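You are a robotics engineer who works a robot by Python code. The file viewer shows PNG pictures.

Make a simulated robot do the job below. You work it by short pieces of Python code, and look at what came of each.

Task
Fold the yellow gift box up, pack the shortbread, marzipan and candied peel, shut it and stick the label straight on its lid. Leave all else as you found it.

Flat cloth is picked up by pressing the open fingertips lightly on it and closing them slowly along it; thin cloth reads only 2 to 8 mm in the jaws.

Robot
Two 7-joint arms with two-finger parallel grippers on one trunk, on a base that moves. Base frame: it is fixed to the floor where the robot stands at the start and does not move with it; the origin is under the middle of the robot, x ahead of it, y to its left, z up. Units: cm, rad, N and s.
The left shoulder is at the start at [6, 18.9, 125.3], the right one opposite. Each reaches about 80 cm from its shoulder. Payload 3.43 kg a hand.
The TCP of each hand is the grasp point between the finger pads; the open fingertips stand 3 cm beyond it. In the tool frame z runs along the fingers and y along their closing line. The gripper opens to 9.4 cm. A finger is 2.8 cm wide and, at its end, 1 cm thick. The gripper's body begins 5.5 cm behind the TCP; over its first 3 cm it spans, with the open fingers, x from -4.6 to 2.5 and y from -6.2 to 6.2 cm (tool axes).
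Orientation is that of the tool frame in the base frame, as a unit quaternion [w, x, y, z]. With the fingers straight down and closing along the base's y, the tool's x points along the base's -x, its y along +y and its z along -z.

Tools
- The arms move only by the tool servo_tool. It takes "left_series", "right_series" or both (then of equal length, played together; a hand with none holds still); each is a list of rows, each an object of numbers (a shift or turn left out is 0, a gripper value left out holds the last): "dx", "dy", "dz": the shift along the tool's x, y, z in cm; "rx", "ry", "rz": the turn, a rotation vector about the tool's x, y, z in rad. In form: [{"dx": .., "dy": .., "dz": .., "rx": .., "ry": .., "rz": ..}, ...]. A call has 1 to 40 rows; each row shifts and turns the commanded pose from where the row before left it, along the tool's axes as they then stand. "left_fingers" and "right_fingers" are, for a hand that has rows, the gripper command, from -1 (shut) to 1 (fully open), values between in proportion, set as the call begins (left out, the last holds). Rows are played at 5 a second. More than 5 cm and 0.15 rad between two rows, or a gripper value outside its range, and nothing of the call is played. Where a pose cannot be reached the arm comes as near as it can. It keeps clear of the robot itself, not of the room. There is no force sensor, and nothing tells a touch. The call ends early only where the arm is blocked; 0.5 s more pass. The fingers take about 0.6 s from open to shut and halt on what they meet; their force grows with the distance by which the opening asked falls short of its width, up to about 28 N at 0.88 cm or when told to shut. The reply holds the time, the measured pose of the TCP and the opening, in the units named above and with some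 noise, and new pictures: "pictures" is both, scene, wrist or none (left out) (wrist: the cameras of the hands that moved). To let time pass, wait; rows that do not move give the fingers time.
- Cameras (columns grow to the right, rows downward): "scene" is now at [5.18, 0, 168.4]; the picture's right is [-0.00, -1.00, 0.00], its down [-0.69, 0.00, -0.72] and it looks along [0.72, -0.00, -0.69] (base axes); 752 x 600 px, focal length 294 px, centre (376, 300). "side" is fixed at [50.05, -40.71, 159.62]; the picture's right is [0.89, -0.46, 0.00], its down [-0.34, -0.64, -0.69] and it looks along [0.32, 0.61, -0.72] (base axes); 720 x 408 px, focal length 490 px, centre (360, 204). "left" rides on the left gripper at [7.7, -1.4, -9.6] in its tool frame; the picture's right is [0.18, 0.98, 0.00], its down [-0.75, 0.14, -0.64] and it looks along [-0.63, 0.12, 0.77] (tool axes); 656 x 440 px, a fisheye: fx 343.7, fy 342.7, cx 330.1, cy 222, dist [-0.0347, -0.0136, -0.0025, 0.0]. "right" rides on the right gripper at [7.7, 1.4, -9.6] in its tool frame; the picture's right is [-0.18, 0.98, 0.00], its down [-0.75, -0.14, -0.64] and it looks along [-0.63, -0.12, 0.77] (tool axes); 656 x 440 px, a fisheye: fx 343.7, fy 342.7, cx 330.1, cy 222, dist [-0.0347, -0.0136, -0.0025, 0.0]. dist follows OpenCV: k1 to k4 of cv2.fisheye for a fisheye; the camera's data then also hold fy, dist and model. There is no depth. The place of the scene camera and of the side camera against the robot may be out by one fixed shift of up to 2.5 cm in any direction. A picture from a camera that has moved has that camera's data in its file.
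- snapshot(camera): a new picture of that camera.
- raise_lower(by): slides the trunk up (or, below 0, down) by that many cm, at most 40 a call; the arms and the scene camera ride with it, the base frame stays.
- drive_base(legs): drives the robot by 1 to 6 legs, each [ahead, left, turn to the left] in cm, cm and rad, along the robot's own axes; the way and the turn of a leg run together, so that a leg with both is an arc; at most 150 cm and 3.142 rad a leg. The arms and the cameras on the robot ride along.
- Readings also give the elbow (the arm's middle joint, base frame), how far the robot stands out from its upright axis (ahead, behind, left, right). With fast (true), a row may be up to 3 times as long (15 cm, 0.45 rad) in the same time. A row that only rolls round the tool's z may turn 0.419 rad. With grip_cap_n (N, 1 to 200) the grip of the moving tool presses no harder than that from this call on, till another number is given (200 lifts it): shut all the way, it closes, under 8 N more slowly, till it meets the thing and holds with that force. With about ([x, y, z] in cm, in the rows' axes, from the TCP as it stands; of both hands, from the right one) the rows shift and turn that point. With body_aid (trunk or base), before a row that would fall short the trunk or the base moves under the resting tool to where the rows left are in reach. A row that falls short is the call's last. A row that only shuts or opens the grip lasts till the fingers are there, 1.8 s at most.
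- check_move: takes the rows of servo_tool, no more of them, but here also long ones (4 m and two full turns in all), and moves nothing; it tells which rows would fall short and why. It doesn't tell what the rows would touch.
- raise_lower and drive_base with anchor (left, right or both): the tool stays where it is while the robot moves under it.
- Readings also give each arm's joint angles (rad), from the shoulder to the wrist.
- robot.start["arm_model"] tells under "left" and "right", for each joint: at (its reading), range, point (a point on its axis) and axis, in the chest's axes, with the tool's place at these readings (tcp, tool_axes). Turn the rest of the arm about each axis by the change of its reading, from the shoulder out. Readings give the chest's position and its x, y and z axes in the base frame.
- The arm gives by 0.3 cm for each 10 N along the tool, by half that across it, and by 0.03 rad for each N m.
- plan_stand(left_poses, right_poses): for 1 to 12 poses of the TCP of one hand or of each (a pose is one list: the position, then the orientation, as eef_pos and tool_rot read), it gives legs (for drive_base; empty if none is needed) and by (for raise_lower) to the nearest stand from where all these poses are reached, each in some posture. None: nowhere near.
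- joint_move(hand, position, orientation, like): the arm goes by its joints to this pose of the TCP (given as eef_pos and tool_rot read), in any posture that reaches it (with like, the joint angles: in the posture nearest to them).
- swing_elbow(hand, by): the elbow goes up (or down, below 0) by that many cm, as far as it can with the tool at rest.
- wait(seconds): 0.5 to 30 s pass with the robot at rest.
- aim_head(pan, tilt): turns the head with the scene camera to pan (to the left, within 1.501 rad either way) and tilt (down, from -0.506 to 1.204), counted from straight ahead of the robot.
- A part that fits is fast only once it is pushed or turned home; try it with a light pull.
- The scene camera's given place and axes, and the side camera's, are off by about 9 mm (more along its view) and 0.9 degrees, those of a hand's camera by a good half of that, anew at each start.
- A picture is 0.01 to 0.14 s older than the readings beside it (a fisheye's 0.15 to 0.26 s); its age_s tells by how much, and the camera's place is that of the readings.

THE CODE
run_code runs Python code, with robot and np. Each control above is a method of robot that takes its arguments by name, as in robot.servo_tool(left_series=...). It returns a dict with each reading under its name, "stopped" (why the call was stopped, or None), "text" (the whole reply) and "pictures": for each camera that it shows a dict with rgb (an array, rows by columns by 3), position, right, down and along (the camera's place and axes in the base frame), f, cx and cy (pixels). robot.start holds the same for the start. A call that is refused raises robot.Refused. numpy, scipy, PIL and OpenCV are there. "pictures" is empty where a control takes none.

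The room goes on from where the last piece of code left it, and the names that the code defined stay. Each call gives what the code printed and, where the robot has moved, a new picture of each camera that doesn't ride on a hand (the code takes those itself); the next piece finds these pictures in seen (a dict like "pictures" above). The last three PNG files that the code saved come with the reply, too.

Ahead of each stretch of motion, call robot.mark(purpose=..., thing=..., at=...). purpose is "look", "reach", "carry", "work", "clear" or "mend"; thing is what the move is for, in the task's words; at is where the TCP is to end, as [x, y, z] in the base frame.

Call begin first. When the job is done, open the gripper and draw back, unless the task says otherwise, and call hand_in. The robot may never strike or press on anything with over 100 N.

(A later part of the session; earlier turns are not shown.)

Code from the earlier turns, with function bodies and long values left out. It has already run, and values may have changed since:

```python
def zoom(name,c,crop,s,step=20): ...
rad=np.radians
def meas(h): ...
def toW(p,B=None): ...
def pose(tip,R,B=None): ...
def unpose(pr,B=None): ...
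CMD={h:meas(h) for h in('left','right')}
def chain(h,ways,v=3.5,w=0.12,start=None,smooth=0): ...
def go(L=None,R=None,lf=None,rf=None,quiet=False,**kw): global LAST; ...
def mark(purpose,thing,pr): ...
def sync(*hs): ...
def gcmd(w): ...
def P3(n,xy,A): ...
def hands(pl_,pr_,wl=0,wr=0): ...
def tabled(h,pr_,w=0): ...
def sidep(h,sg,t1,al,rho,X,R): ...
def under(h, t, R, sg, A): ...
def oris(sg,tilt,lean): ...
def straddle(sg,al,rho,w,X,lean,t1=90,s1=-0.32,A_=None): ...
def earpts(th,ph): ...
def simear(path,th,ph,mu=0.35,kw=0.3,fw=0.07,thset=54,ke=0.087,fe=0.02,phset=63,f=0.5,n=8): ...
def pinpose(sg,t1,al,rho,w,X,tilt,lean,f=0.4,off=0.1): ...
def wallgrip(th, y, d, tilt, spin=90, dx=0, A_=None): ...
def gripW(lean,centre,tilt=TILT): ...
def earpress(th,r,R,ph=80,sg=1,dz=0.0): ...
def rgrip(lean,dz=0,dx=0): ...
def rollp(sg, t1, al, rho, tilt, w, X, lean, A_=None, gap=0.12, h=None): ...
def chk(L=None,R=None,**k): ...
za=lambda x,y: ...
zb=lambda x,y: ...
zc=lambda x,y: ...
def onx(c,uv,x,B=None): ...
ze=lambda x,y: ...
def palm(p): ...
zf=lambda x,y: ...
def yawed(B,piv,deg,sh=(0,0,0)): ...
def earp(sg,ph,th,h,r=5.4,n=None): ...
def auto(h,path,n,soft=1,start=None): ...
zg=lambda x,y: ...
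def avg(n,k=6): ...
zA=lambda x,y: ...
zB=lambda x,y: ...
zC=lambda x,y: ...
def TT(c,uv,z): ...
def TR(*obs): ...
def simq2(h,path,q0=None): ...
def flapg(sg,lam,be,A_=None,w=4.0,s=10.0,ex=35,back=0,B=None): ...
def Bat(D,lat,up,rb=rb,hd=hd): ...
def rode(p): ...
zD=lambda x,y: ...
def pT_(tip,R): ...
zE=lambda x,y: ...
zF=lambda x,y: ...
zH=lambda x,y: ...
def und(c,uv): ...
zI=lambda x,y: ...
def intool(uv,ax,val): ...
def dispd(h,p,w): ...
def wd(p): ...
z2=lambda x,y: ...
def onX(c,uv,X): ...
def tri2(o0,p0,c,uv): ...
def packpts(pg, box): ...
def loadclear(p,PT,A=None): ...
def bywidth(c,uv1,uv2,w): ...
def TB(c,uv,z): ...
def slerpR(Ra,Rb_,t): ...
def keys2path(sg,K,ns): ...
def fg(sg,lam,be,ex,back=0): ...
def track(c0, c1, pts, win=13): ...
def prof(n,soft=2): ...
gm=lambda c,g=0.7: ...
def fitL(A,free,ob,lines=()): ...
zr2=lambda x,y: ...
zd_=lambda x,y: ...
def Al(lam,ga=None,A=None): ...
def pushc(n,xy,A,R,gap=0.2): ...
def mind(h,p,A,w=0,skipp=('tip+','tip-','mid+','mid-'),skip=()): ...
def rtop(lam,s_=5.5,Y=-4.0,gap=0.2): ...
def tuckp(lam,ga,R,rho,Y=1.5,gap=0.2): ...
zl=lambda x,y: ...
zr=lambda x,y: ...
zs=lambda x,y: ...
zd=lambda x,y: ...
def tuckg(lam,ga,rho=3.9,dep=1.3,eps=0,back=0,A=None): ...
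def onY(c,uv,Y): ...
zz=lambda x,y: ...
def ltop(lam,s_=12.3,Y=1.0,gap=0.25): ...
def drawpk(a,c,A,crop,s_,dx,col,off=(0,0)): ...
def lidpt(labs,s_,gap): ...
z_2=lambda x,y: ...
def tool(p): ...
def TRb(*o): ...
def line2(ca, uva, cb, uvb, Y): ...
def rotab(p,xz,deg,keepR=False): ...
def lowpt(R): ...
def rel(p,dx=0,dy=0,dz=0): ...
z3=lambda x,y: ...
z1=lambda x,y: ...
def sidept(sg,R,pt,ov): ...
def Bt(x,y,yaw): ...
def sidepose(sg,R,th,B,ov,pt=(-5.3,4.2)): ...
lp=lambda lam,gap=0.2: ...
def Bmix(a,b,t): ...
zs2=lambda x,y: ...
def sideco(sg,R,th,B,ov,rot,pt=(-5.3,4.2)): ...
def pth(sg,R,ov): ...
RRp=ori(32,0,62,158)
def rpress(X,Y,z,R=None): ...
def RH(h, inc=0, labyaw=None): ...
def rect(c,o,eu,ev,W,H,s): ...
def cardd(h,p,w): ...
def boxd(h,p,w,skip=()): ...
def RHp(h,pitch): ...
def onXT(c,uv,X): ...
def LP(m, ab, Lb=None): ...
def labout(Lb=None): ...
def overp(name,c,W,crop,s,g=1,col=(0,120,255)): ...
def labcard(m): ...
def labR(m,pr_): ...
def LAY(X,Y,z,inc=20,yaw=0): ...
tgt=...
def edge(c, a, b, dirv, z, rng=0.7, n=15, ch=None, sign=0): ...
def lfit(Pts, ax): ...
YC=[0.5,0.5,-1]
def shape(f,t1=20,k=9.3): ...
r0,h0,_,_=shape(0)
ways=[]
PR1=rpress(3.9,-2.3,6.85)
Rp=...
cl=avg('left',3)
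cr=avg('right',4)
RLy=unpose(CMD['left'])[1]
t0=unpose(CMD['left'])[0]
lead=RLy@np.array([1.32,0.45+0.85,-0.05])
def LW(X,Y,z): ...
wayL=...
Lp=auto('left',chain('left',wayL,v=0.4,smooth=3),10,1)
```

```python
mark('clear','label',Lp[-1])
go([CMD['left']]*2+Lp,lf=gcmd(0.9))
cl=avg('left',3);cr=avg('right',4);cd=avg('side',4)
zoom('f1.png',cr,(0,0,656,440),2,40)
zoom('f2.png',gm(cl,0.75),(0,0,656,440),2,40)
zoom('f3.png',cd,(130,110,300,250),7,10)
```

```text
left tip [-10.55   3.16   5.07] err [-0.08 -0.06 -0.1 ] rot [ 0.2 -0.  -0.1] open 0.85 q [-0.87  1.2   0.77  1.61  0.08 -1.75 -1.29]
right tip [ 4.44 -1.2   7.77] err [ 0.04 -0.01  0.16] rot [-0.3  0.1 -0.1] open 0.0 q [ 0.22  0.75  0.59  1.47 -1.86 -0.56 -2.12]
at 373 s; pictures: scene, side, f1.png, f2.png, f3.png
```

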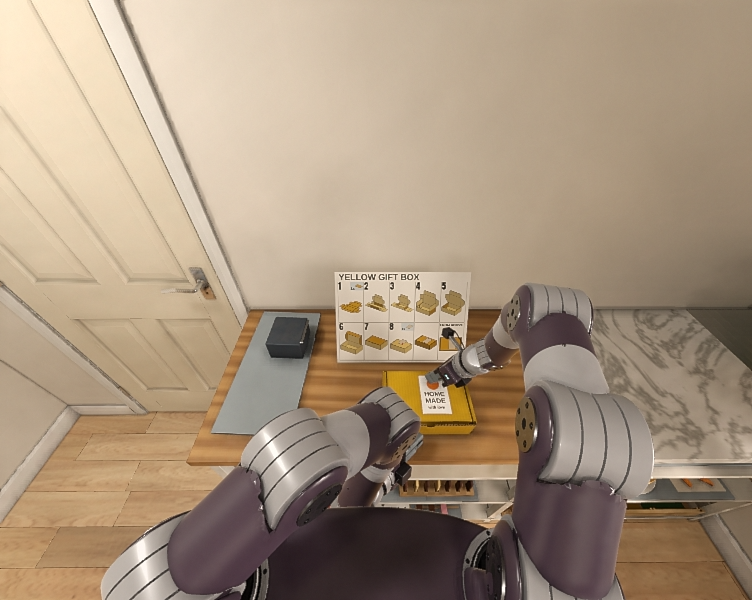

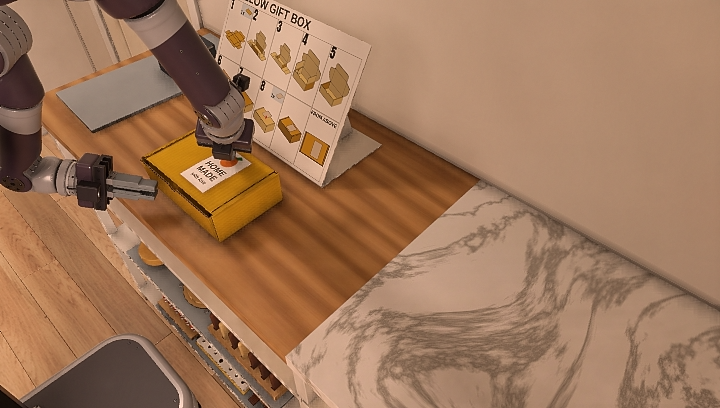

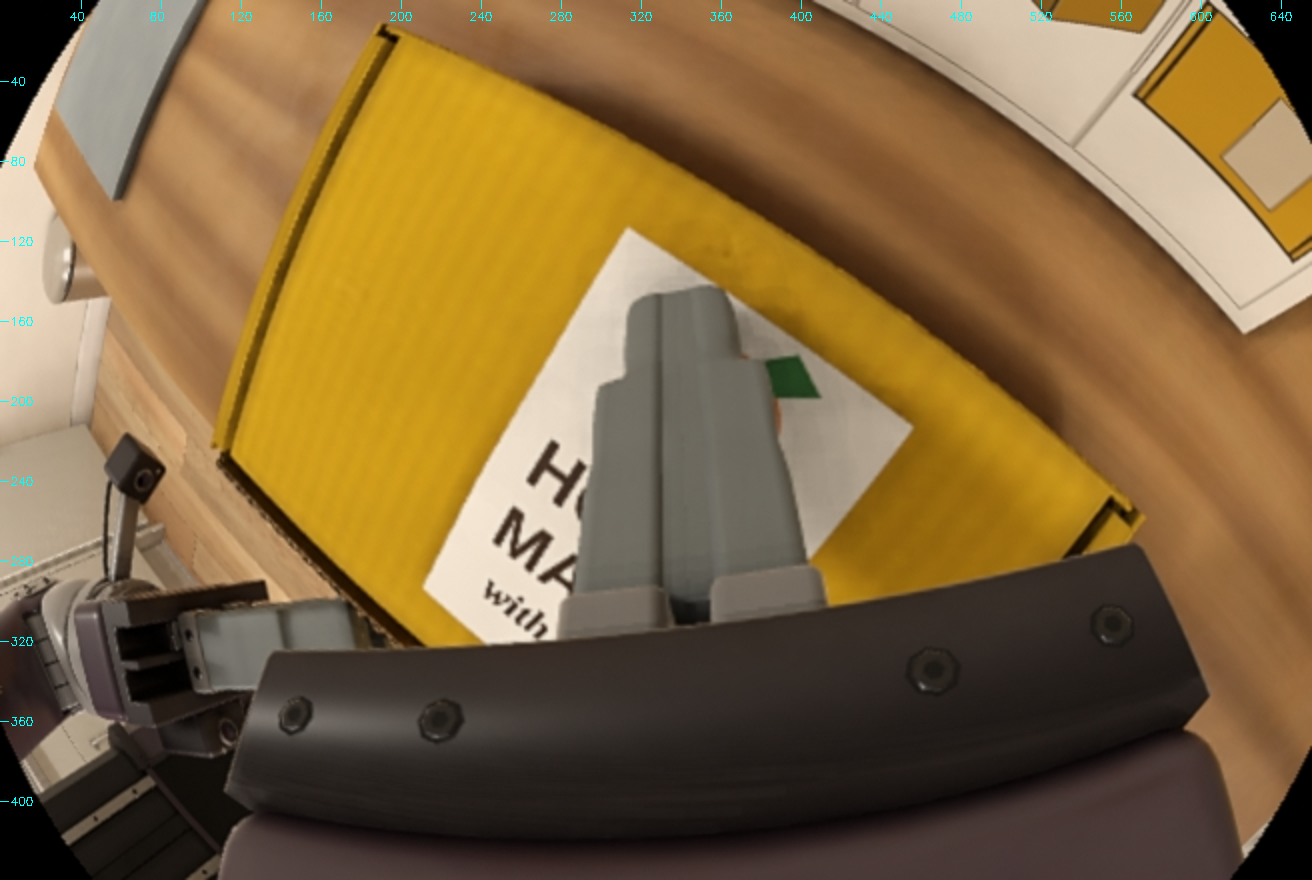

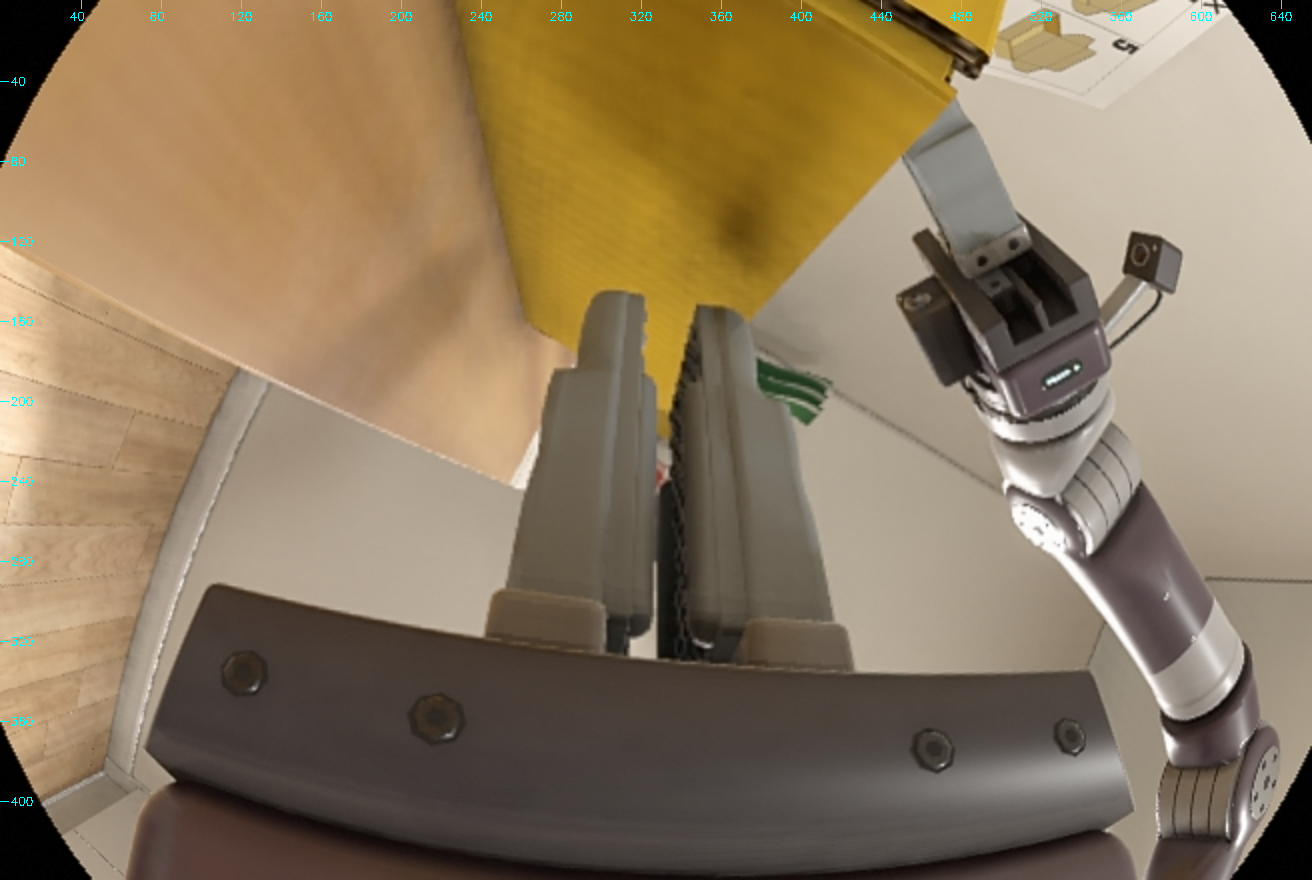

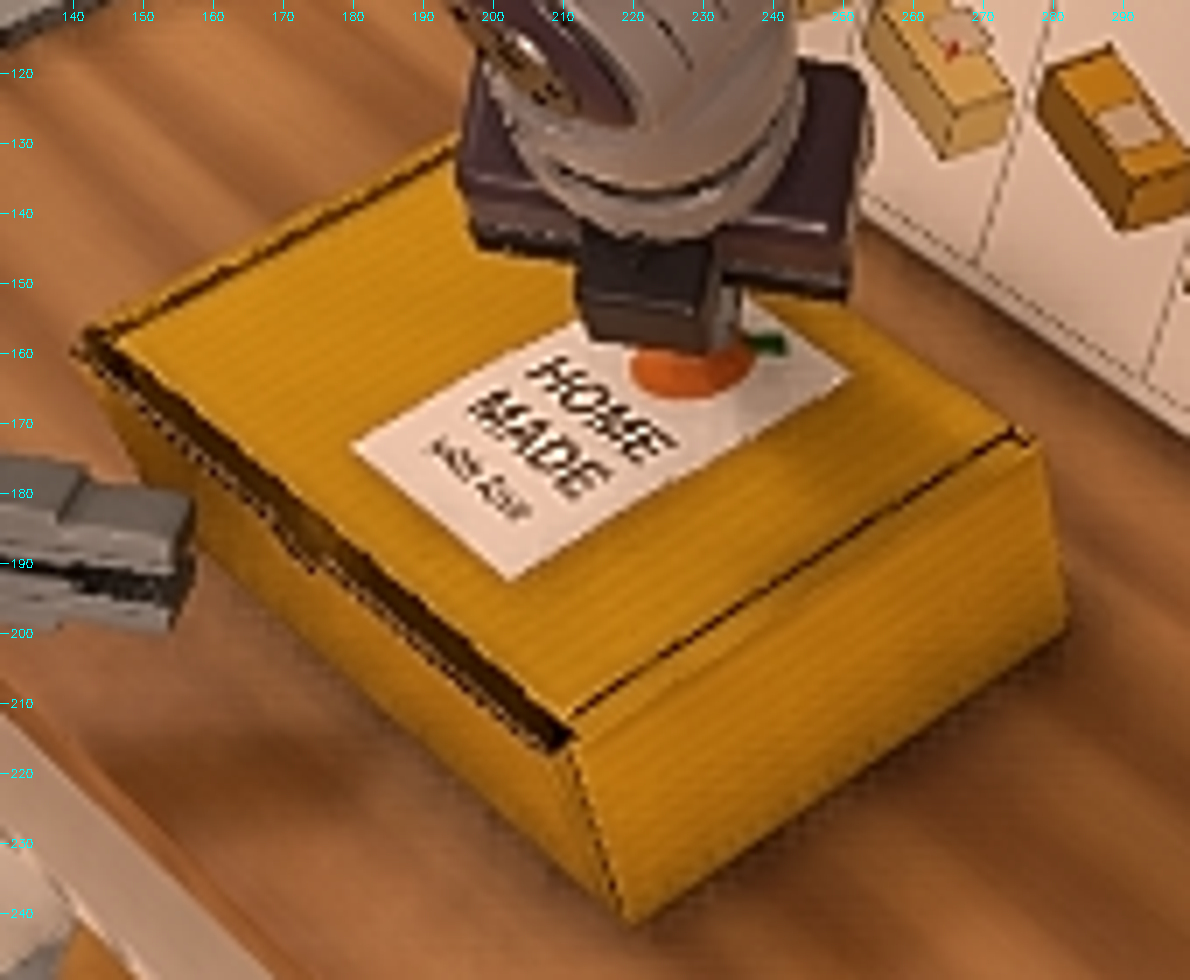

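```python
CD9=cd;CR9=cr;CL9=cl
PW=LW(-7.75,4.2,6.1)
mark('work','yellow gift box',PW)
go(auto('left',chain('left',[PW],v=0.2),5,1))
cl=avg('left',3);cr=avg('right',4);cd=avg('side',4)
zoom('f2.png',gm(cl,0.75),(0,0,656,440),2,40)
zoom('f3.png',cd,(130,110,300,250),7,10)
```

```text
left tip [-9.24  3.25  5.  ] err [-0.22  0.03 -0.18] rot [ 0.1 -0.  -0.2] open 0.84 q [-0.82  1.19  0.75  1.6   0.03 -1.72 -1.32]
right tip [ 4.53 -1.33  7.61] err [ 0.12 -0.13 -0.  ] rot [-0.4 -0.1  0. ] open 0.0 q [ 0.22  0.75  0.6   1.46 -1.86 -0.56 -2.13]
at 374 s; pictures: scene, side, f2.png, f3.png
```

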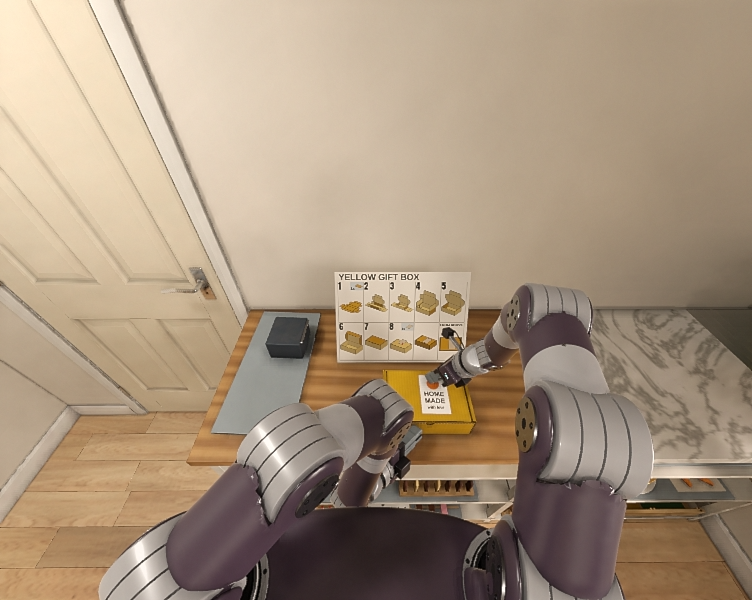

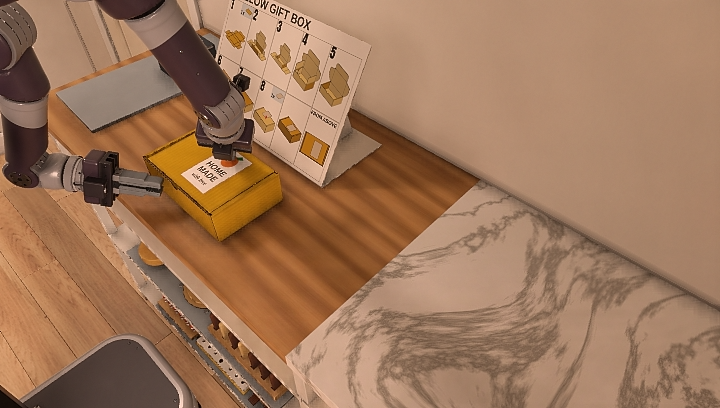

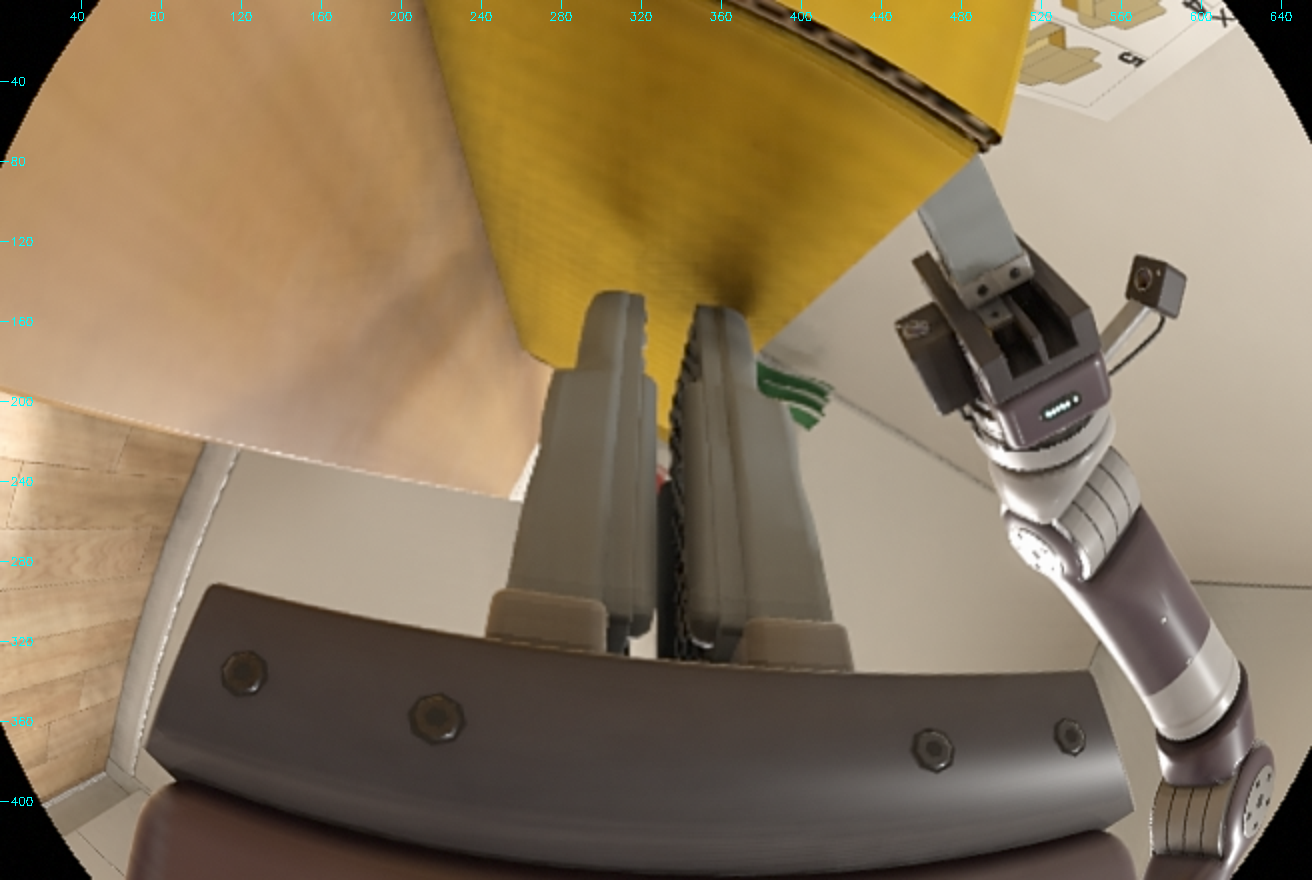

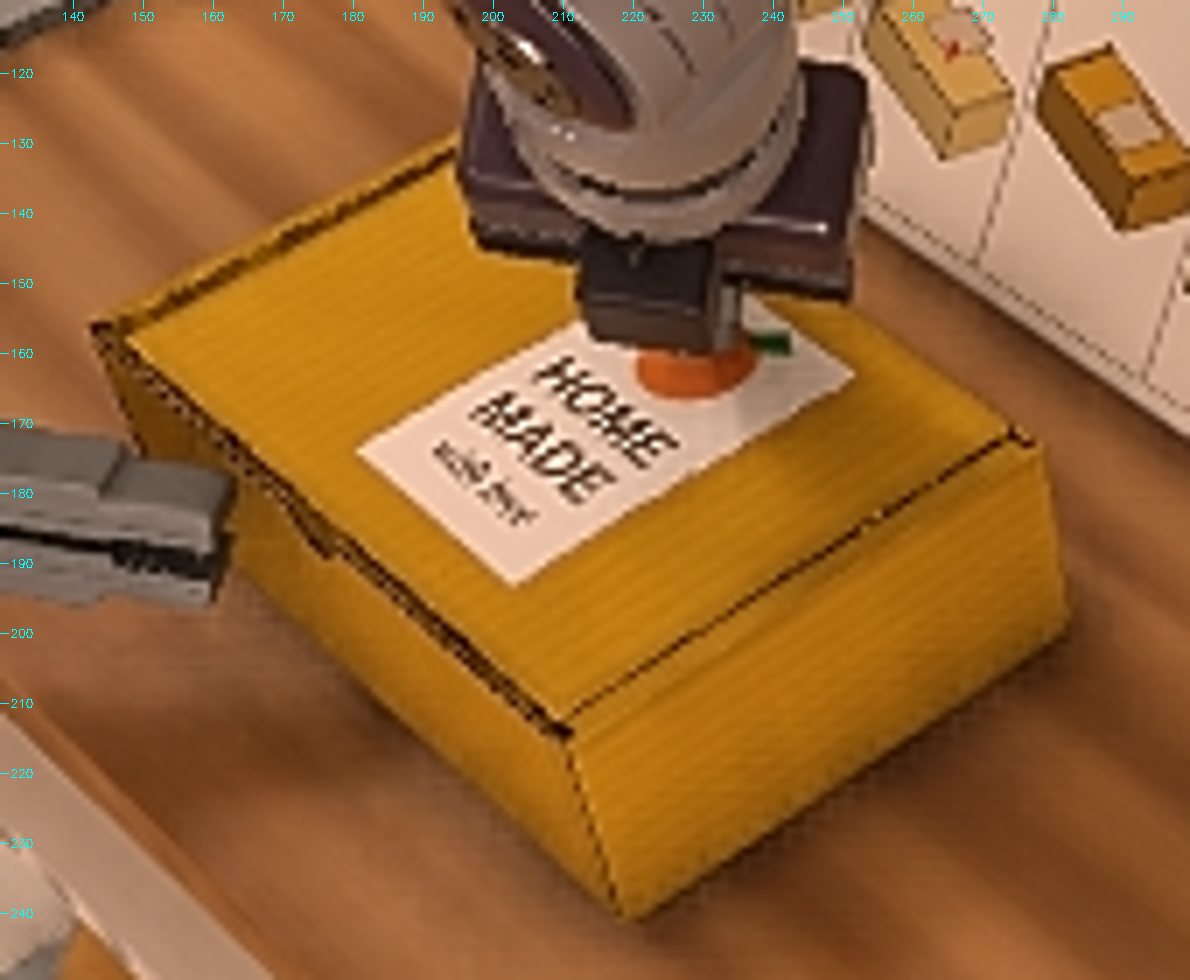

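```python
def dab(a,b,zb,lift=7.75):
    # hop from a (x,y) to b (x,y) and press to zb
    a=np.array(a,float);b=np.array(b,float)
    return [rpress(*(a+(b-a)*0.05),7.35),rpress(*(a+(b-a)*0.5),lift),rpress(*(a+(b-a)*0.95),7.45),rpress(*b,6.95),rpress(*b,zb),rpress(*b,zb)]
LREST=pose(np.array([-10.5,19,15]),RH(-40,20,0))
Lp=auto('left',chain('left',[LW(-10.5,6,6.6),pose(np.array([-12,11,10]),RLy),LREST],v=0.5,smooth=4),10,2)
Rp=[CMD['right']]*3+dab((3.9,-2.3),(0.1,-2.3),6.62)+[rpress(0.1,-2.3,6.62)]
print([boxd('left',p,0.9)[0] for p in Lp],simq2('left',Lp)[1:],simq2('right',Rp)[1:],chk(L=Lp,R=Rp))
mark('work','label',Rp[-1])
go(Lp,Rp)
cl=avg('left',3);cr=avg('right',4);cd=avg('side',4)
zoom('f1.png',cr,(0,0,656,440),2,40)
zoom('f2.png',gm(cl,0.75),(0,0,656,440),2,40)
zoom('f3.png',cd,(130,110,300,250),7,10)
```

```text
left hand would fall short: row 7, 8, 9, 10 (row 7: the arm would meet the robot's body; short by 1.0 cm and 0.0 rad; the last pose is in reach with the trunk moved by 5.0 cm; with body_aid the robot looks for a place from which the rows are in reach)
[-0.12, 1.18, 2.09, 2.62, 3.16, 3.72, 5.17, 6.97, 8.78, 9.74] (np.float64(0.0), np.float64(0.14)) (np.float64(0.0), np.float64(0.08)) left hand would fall short: row 7, 8, 9, 10 (row 7: the arm would meet the robot's body; short by 1.0 cm and 0.0 rad; the last pose is in reach with the trunk moved by 5.0 cm; with body_aid the robot looks for a place from which the rows are in reach)
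STOPPED None
clock: 376.3
left_eef_pos: [39.08, 45.04, 100.42]
left_tool_rot: [0.552, 0.612, 0.499, 0.266]
left_opening: 0.85
left_joint angles: [-0.459, 0.892, 1.091, 1.784, -0.318, -1.918, -1.525]
left_elbow: [33.66, 51.71, 129.78]
left hand out of reach, approached as far as the arm can: row 7 (row 7: the arm would meet the robot's body; short by 1.1 cm and 0.0 rad)
right_eef_pos: [57.74, 32.94, 98.66]
right_tool_rot: [-0.214, 0.835, 0.478, 0.169]
right_opening: 0.0
right_joint angles: [0.244, 0.635, 0.731, 1.538, -1.726, -0.541, -2.304]
right_elbow: [46.33, 21.57, 141.93]
left joints allow a turn about the tool's z of: [0.698, -4.538]
right joints allow a turn about the tool's z of: [5.411, -1.222]
trunk travel left (down, up): [-86.0, 13.0]
robot x, y, heading: [8.98, 35.06, 0.328]
stands out: [51.6, 26.2, 27.6, 32.6]
chest position: [9.13, 35.3, 129.1]
chest axes: [[0.946, 0.3241, -0.0014], [-0.3241, 0.946, 0.0005], [0.0015, 0.0, 1.0]]
head pan, tilt: [-0.002, 0.764]
left tip [-11.76  13.16  11.24] err [-1.26 -5.84 -3.76] rot [-0.8 -0.4 -2.8] open 0.85 q [-0.46  0.89  1.09  1.78 -0.32 -1.92 -1.52]
right tip [ 0.51 -1.19  7.63] err [-0.1   0.01  0.25] rot [-0.4  0.2  0. ] open 0.0 q [ 0.24  0.64  0.73  1.54 -1.73 -0.54 -2.3 ]
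at 376 s; pictures: scene, side, f1.png, f2.png, f3.png
```

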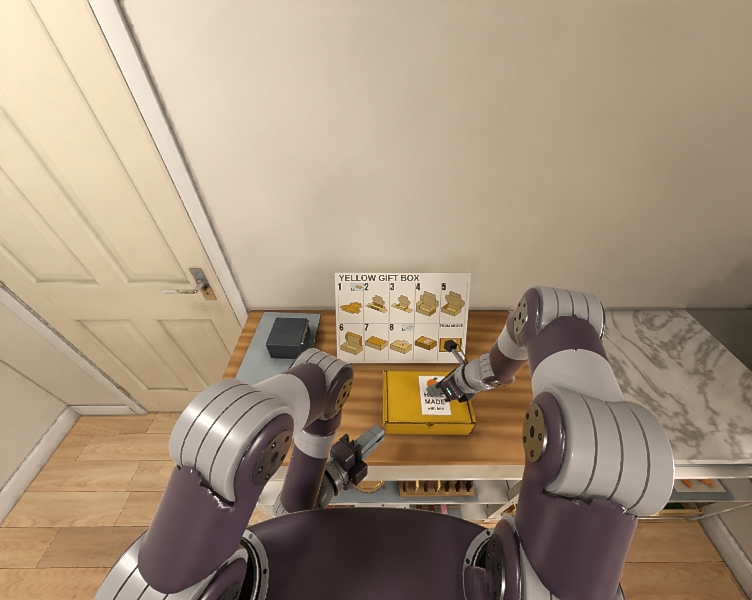

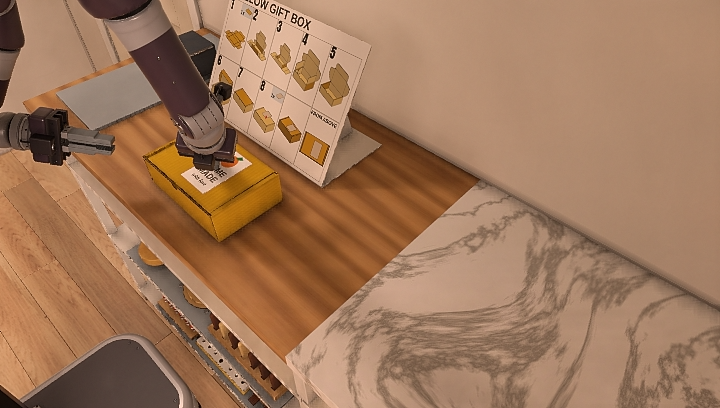

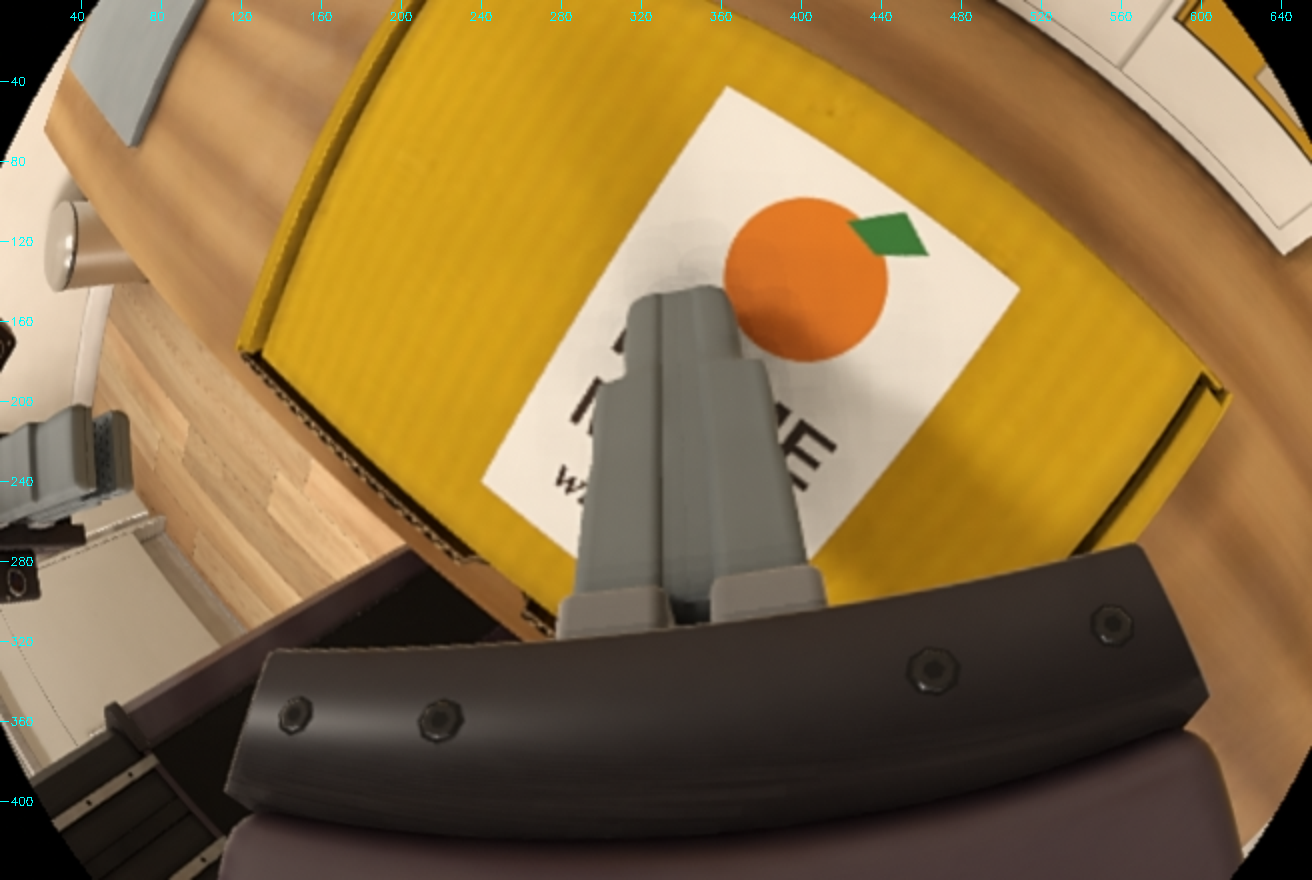

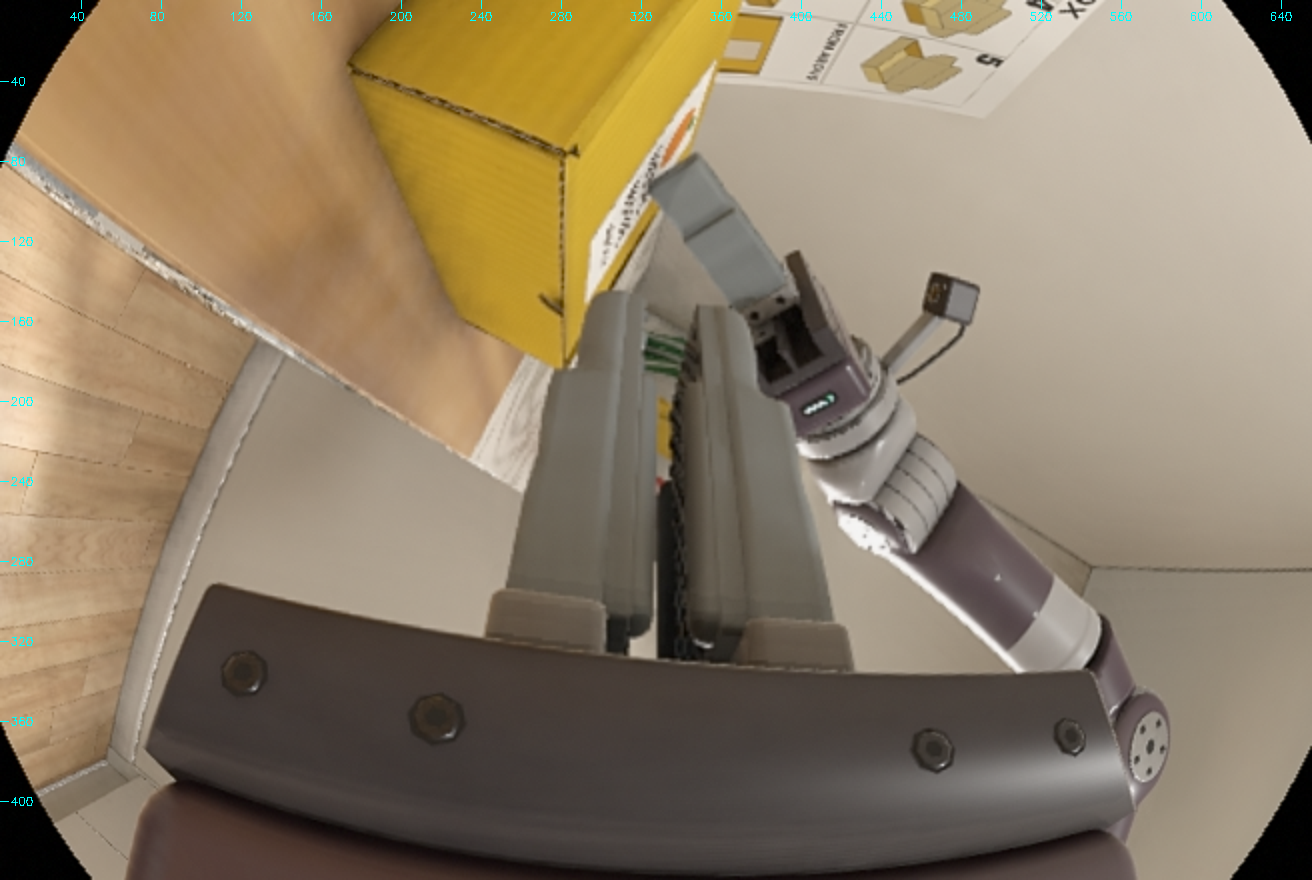

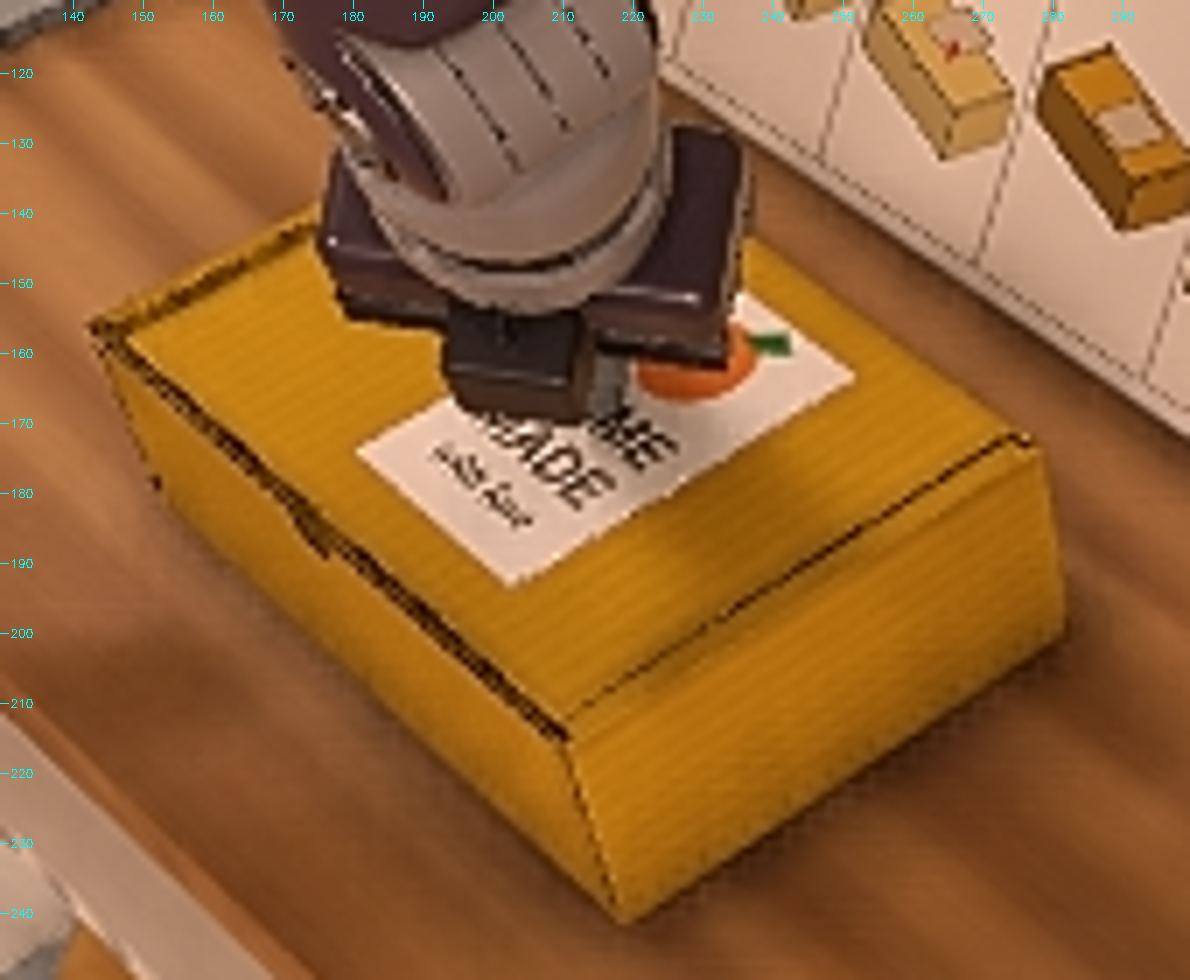

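```python
sync('left');CMD['right']=Rp[6]
mark('work','label',rpress(0.1,-2.3,6.55))
go(None,[rpress(0.1,-2.3,6.7),rpress(0.1,-2.3,6.55)])
m=meas('right');print('contact z',(unpose(m)[0]+lowpt(unpose(m)[1])).round(2))
cl=avg('left',3)
zoom('f2.png',gm(cl,0.8),(230,0,400,200),6,10)
```

```text
left tip [-11.77  13.14  11.23] err [-0.01 -0.02 -0.01] rot [-0. -0. -0.] open 0.85 q [-0.46  0.9   1.09  1.78 -0.32 -1.92 -1.52]
right tip [ 0.7  -1.19  7.41] err [0.09 0.   0.1 ] rot [-0.4  0.1 -0.1] open 0.0 q [ 0.25  0.64  0.74  1.53 -1.72 -0.54 -2.31]
contact z [ 0.18 -2.3   6.66]
at 377 s; pictures: scene, side, f2.png
```

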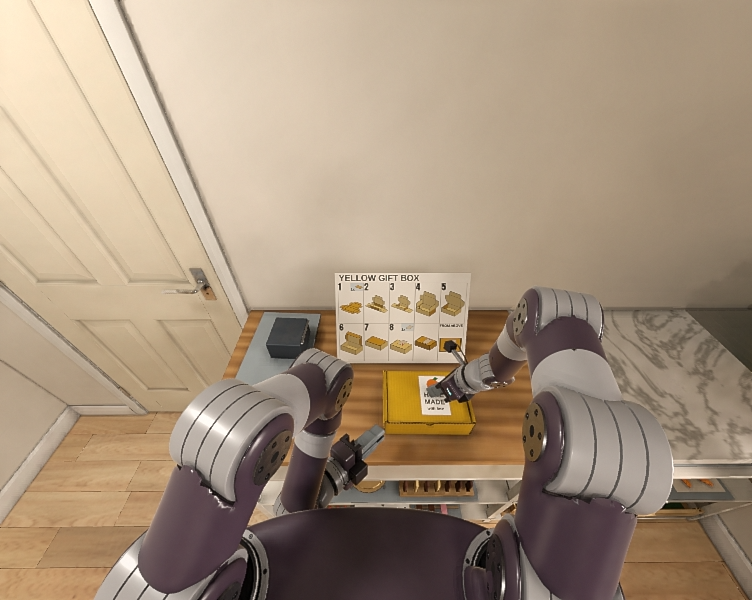

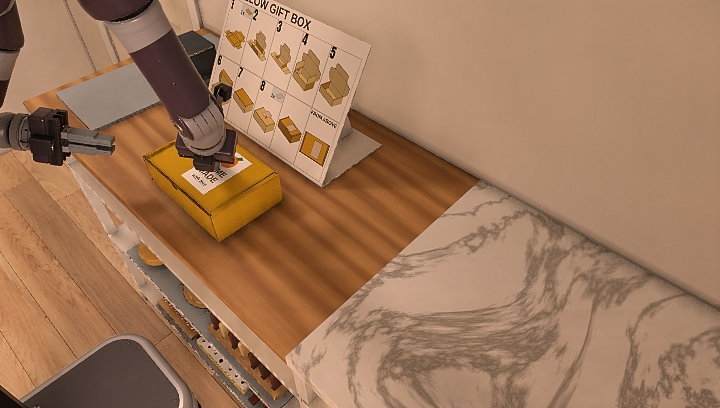

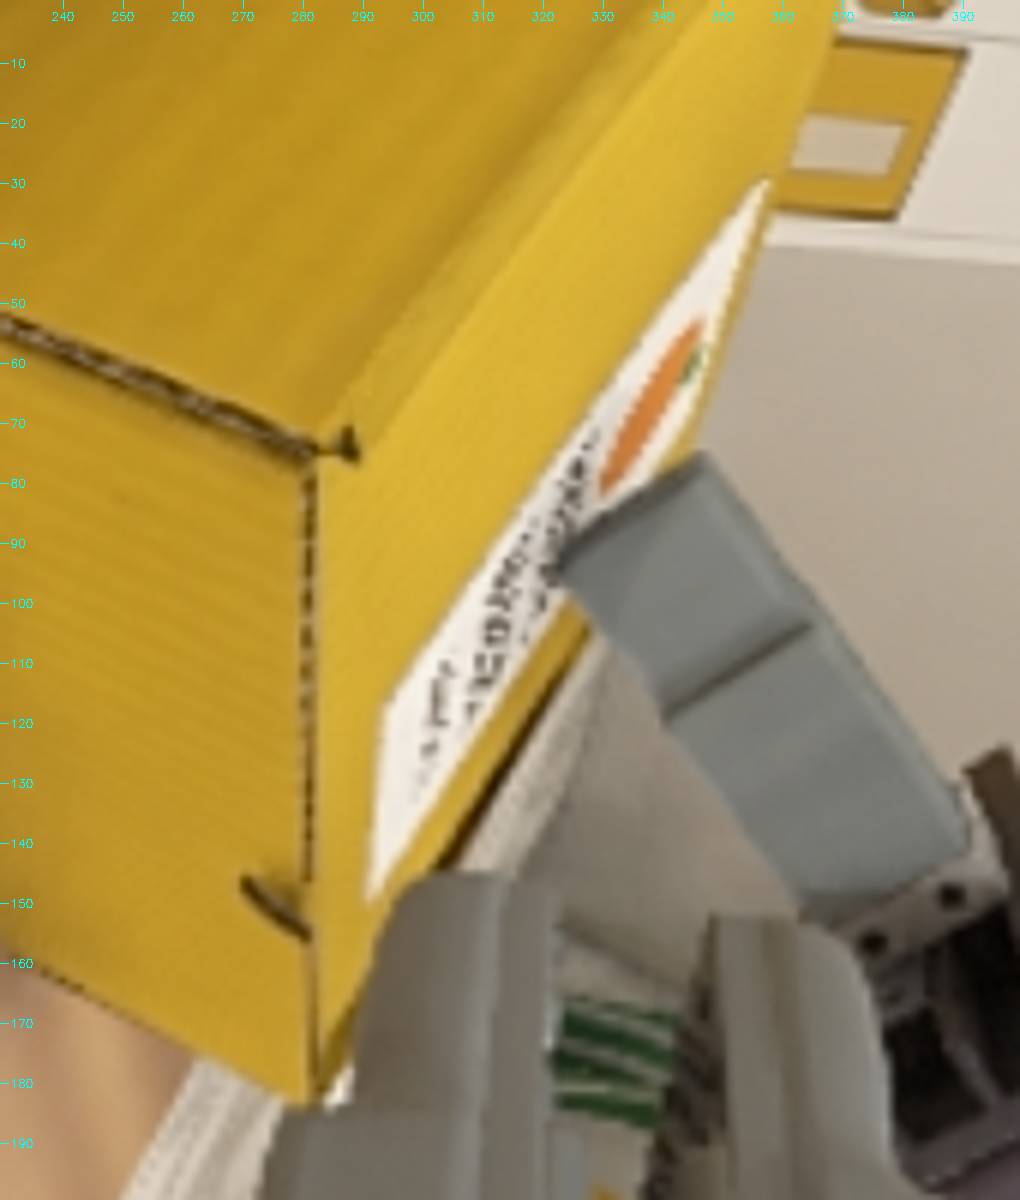

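```python
Rp=[rpress(0.1,-2.3,6.42)]*2+[rpress(0.0,-2.3,7.1),rpress(-1.8,-2.3,7.55),rpress(-3.6,-2.3,7.2),rpress(-3.75,-2.3,6.7),rpress(-3.75,-2.3,6.35),rpress(-3.75,-2.3,6.28)]
r_=chk(R=Rp)
if 'short' not in r_:
    mark('work','label',Rp[-1])
    go(None,Rp)
    m=meas('right');print('contact z',(unpose(m)[0]+lowpt(unpose(m)[1])).round(2))
    cl=avg('left',3);cr=avg('right',3)
    zoom('f2.png',gm(cl,0.8),(230,0,400,200),6,10)
    zoom('f1.png',cr,(0,0,656,440),2,40)
```

```text
every row is in reach
left tip [-11.78  13.16  11.22] err [-0.02  0.01 -0.03] rot [-0. -0. -0.] open 0.85 q [-0.46  0.9   1.09  1.78 -0.32 -1.92 -1.52]
right tip [-3.27 -1.22  7.32] err [-0.03 -0.03  0.28] rot [-0.4 -0.1  0. ] open 0.0 q [ 0.28  0.53  0.87  1.59 -1.61 -0.54 -2.48]
contact z [-3.78 -2.33  6.57]
at 379 s; pictures: scene, side, f2.png, f1.png
```

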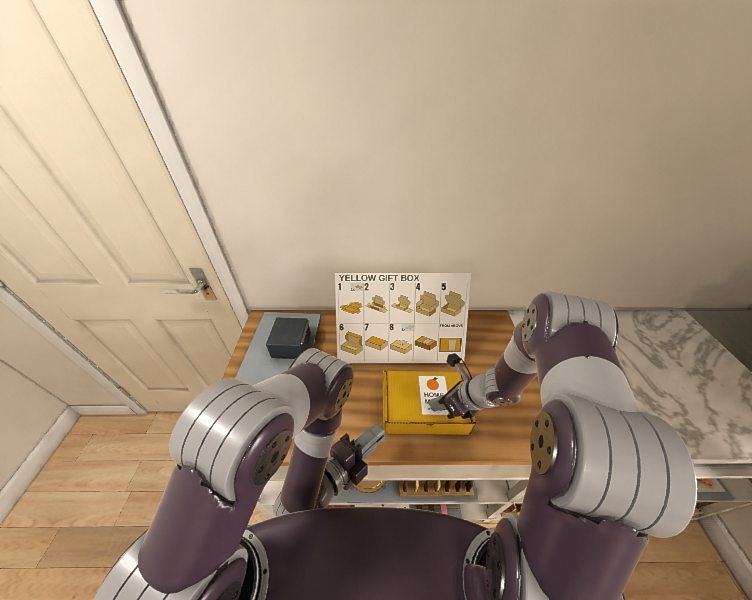

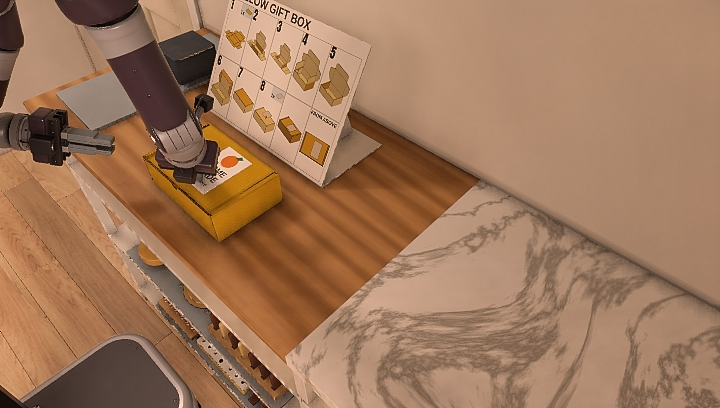

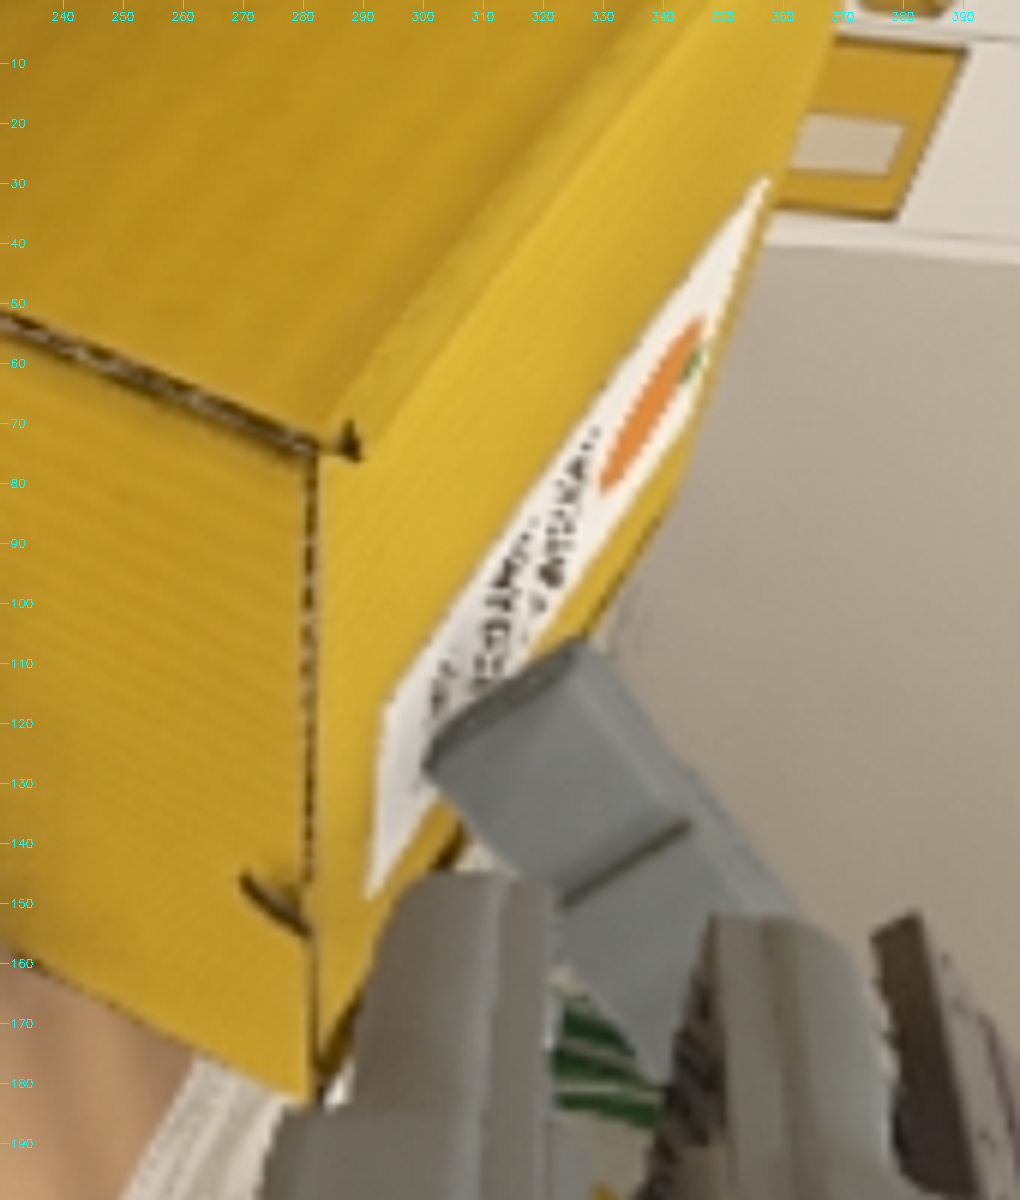

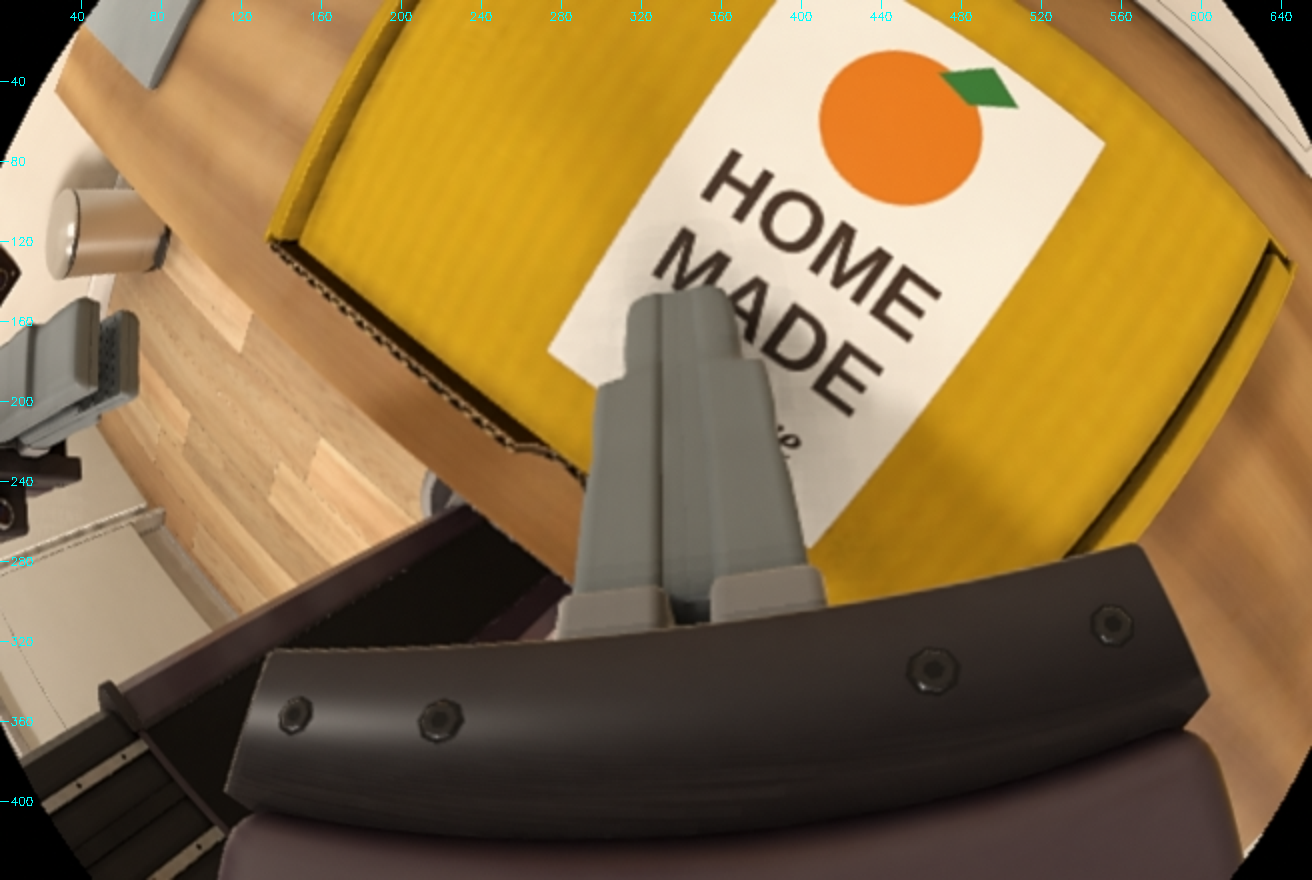

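```python
Ra=[rpress(-3.75,-2.3,6.9),rpress(-3.8,-2.6,8.4),rpress(-3.9,-3.6,10.4)]
RE=rpress(-4.5,-15,21)
Rb2=auto('right',chain('right',[rpress(-4.1,-7,15),RE],v=1,smooth=2,start=Ra[-1]),7,0,start=Ra[-1])
LE=pose(np.array([-6,24,20]),RH(-36,20,0))
Lb2=auto('left',chain('left',[LE],v=1),7,1)
print([boxd('right',p,9.4)[0] for p in Rb2],[boxd('left',p,9.4)[0] for p in Lb2],cardd('left',LE,9.4),cardd('right',RE,9.4),dispd('left',LE,9.4)[0])
r_=chk(L=[CMD['left']]*3+Lb2,R=Ra+Rb2)
if 'short' not in r_:
    mark('clear','label',RE)
    go(None,Ra,quiet=True)
    go(Lb2,Rb2,lf=1,rf=1)
    cl=avg('left',3);cr=avg('right',4);cd=avg('side',4);cs=avg('scene',6)
    zoom('f1.png',cr,(0,0,656,440),2,40)
    zoom('f2.png',cs,(360,340,500,450),8,10)
    zoom('f3.png',cd,(130,110,300,250),7,10)
```

```text
[4.21, 6.13, 7.79, 9.45, 11.35, 13.36, 14.41] [4.82, 5.6, 6.62, 8.24, 10.22, 12.4, 13.53] (26.9, 'tip-') (23.3, 'tip+') ('tip-', 28.6)
left hand would fall short: row 4, 5, 6, 7, 8, 9, 10 (row 4: the arm would meet the robot's body; short by 1.0 cm and 0.017 rad; another posture of the arm reaches the last pose; with body_aid the robot looks for a place from which the rows are in reach)
at 379 s; pictures: scene, side
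```

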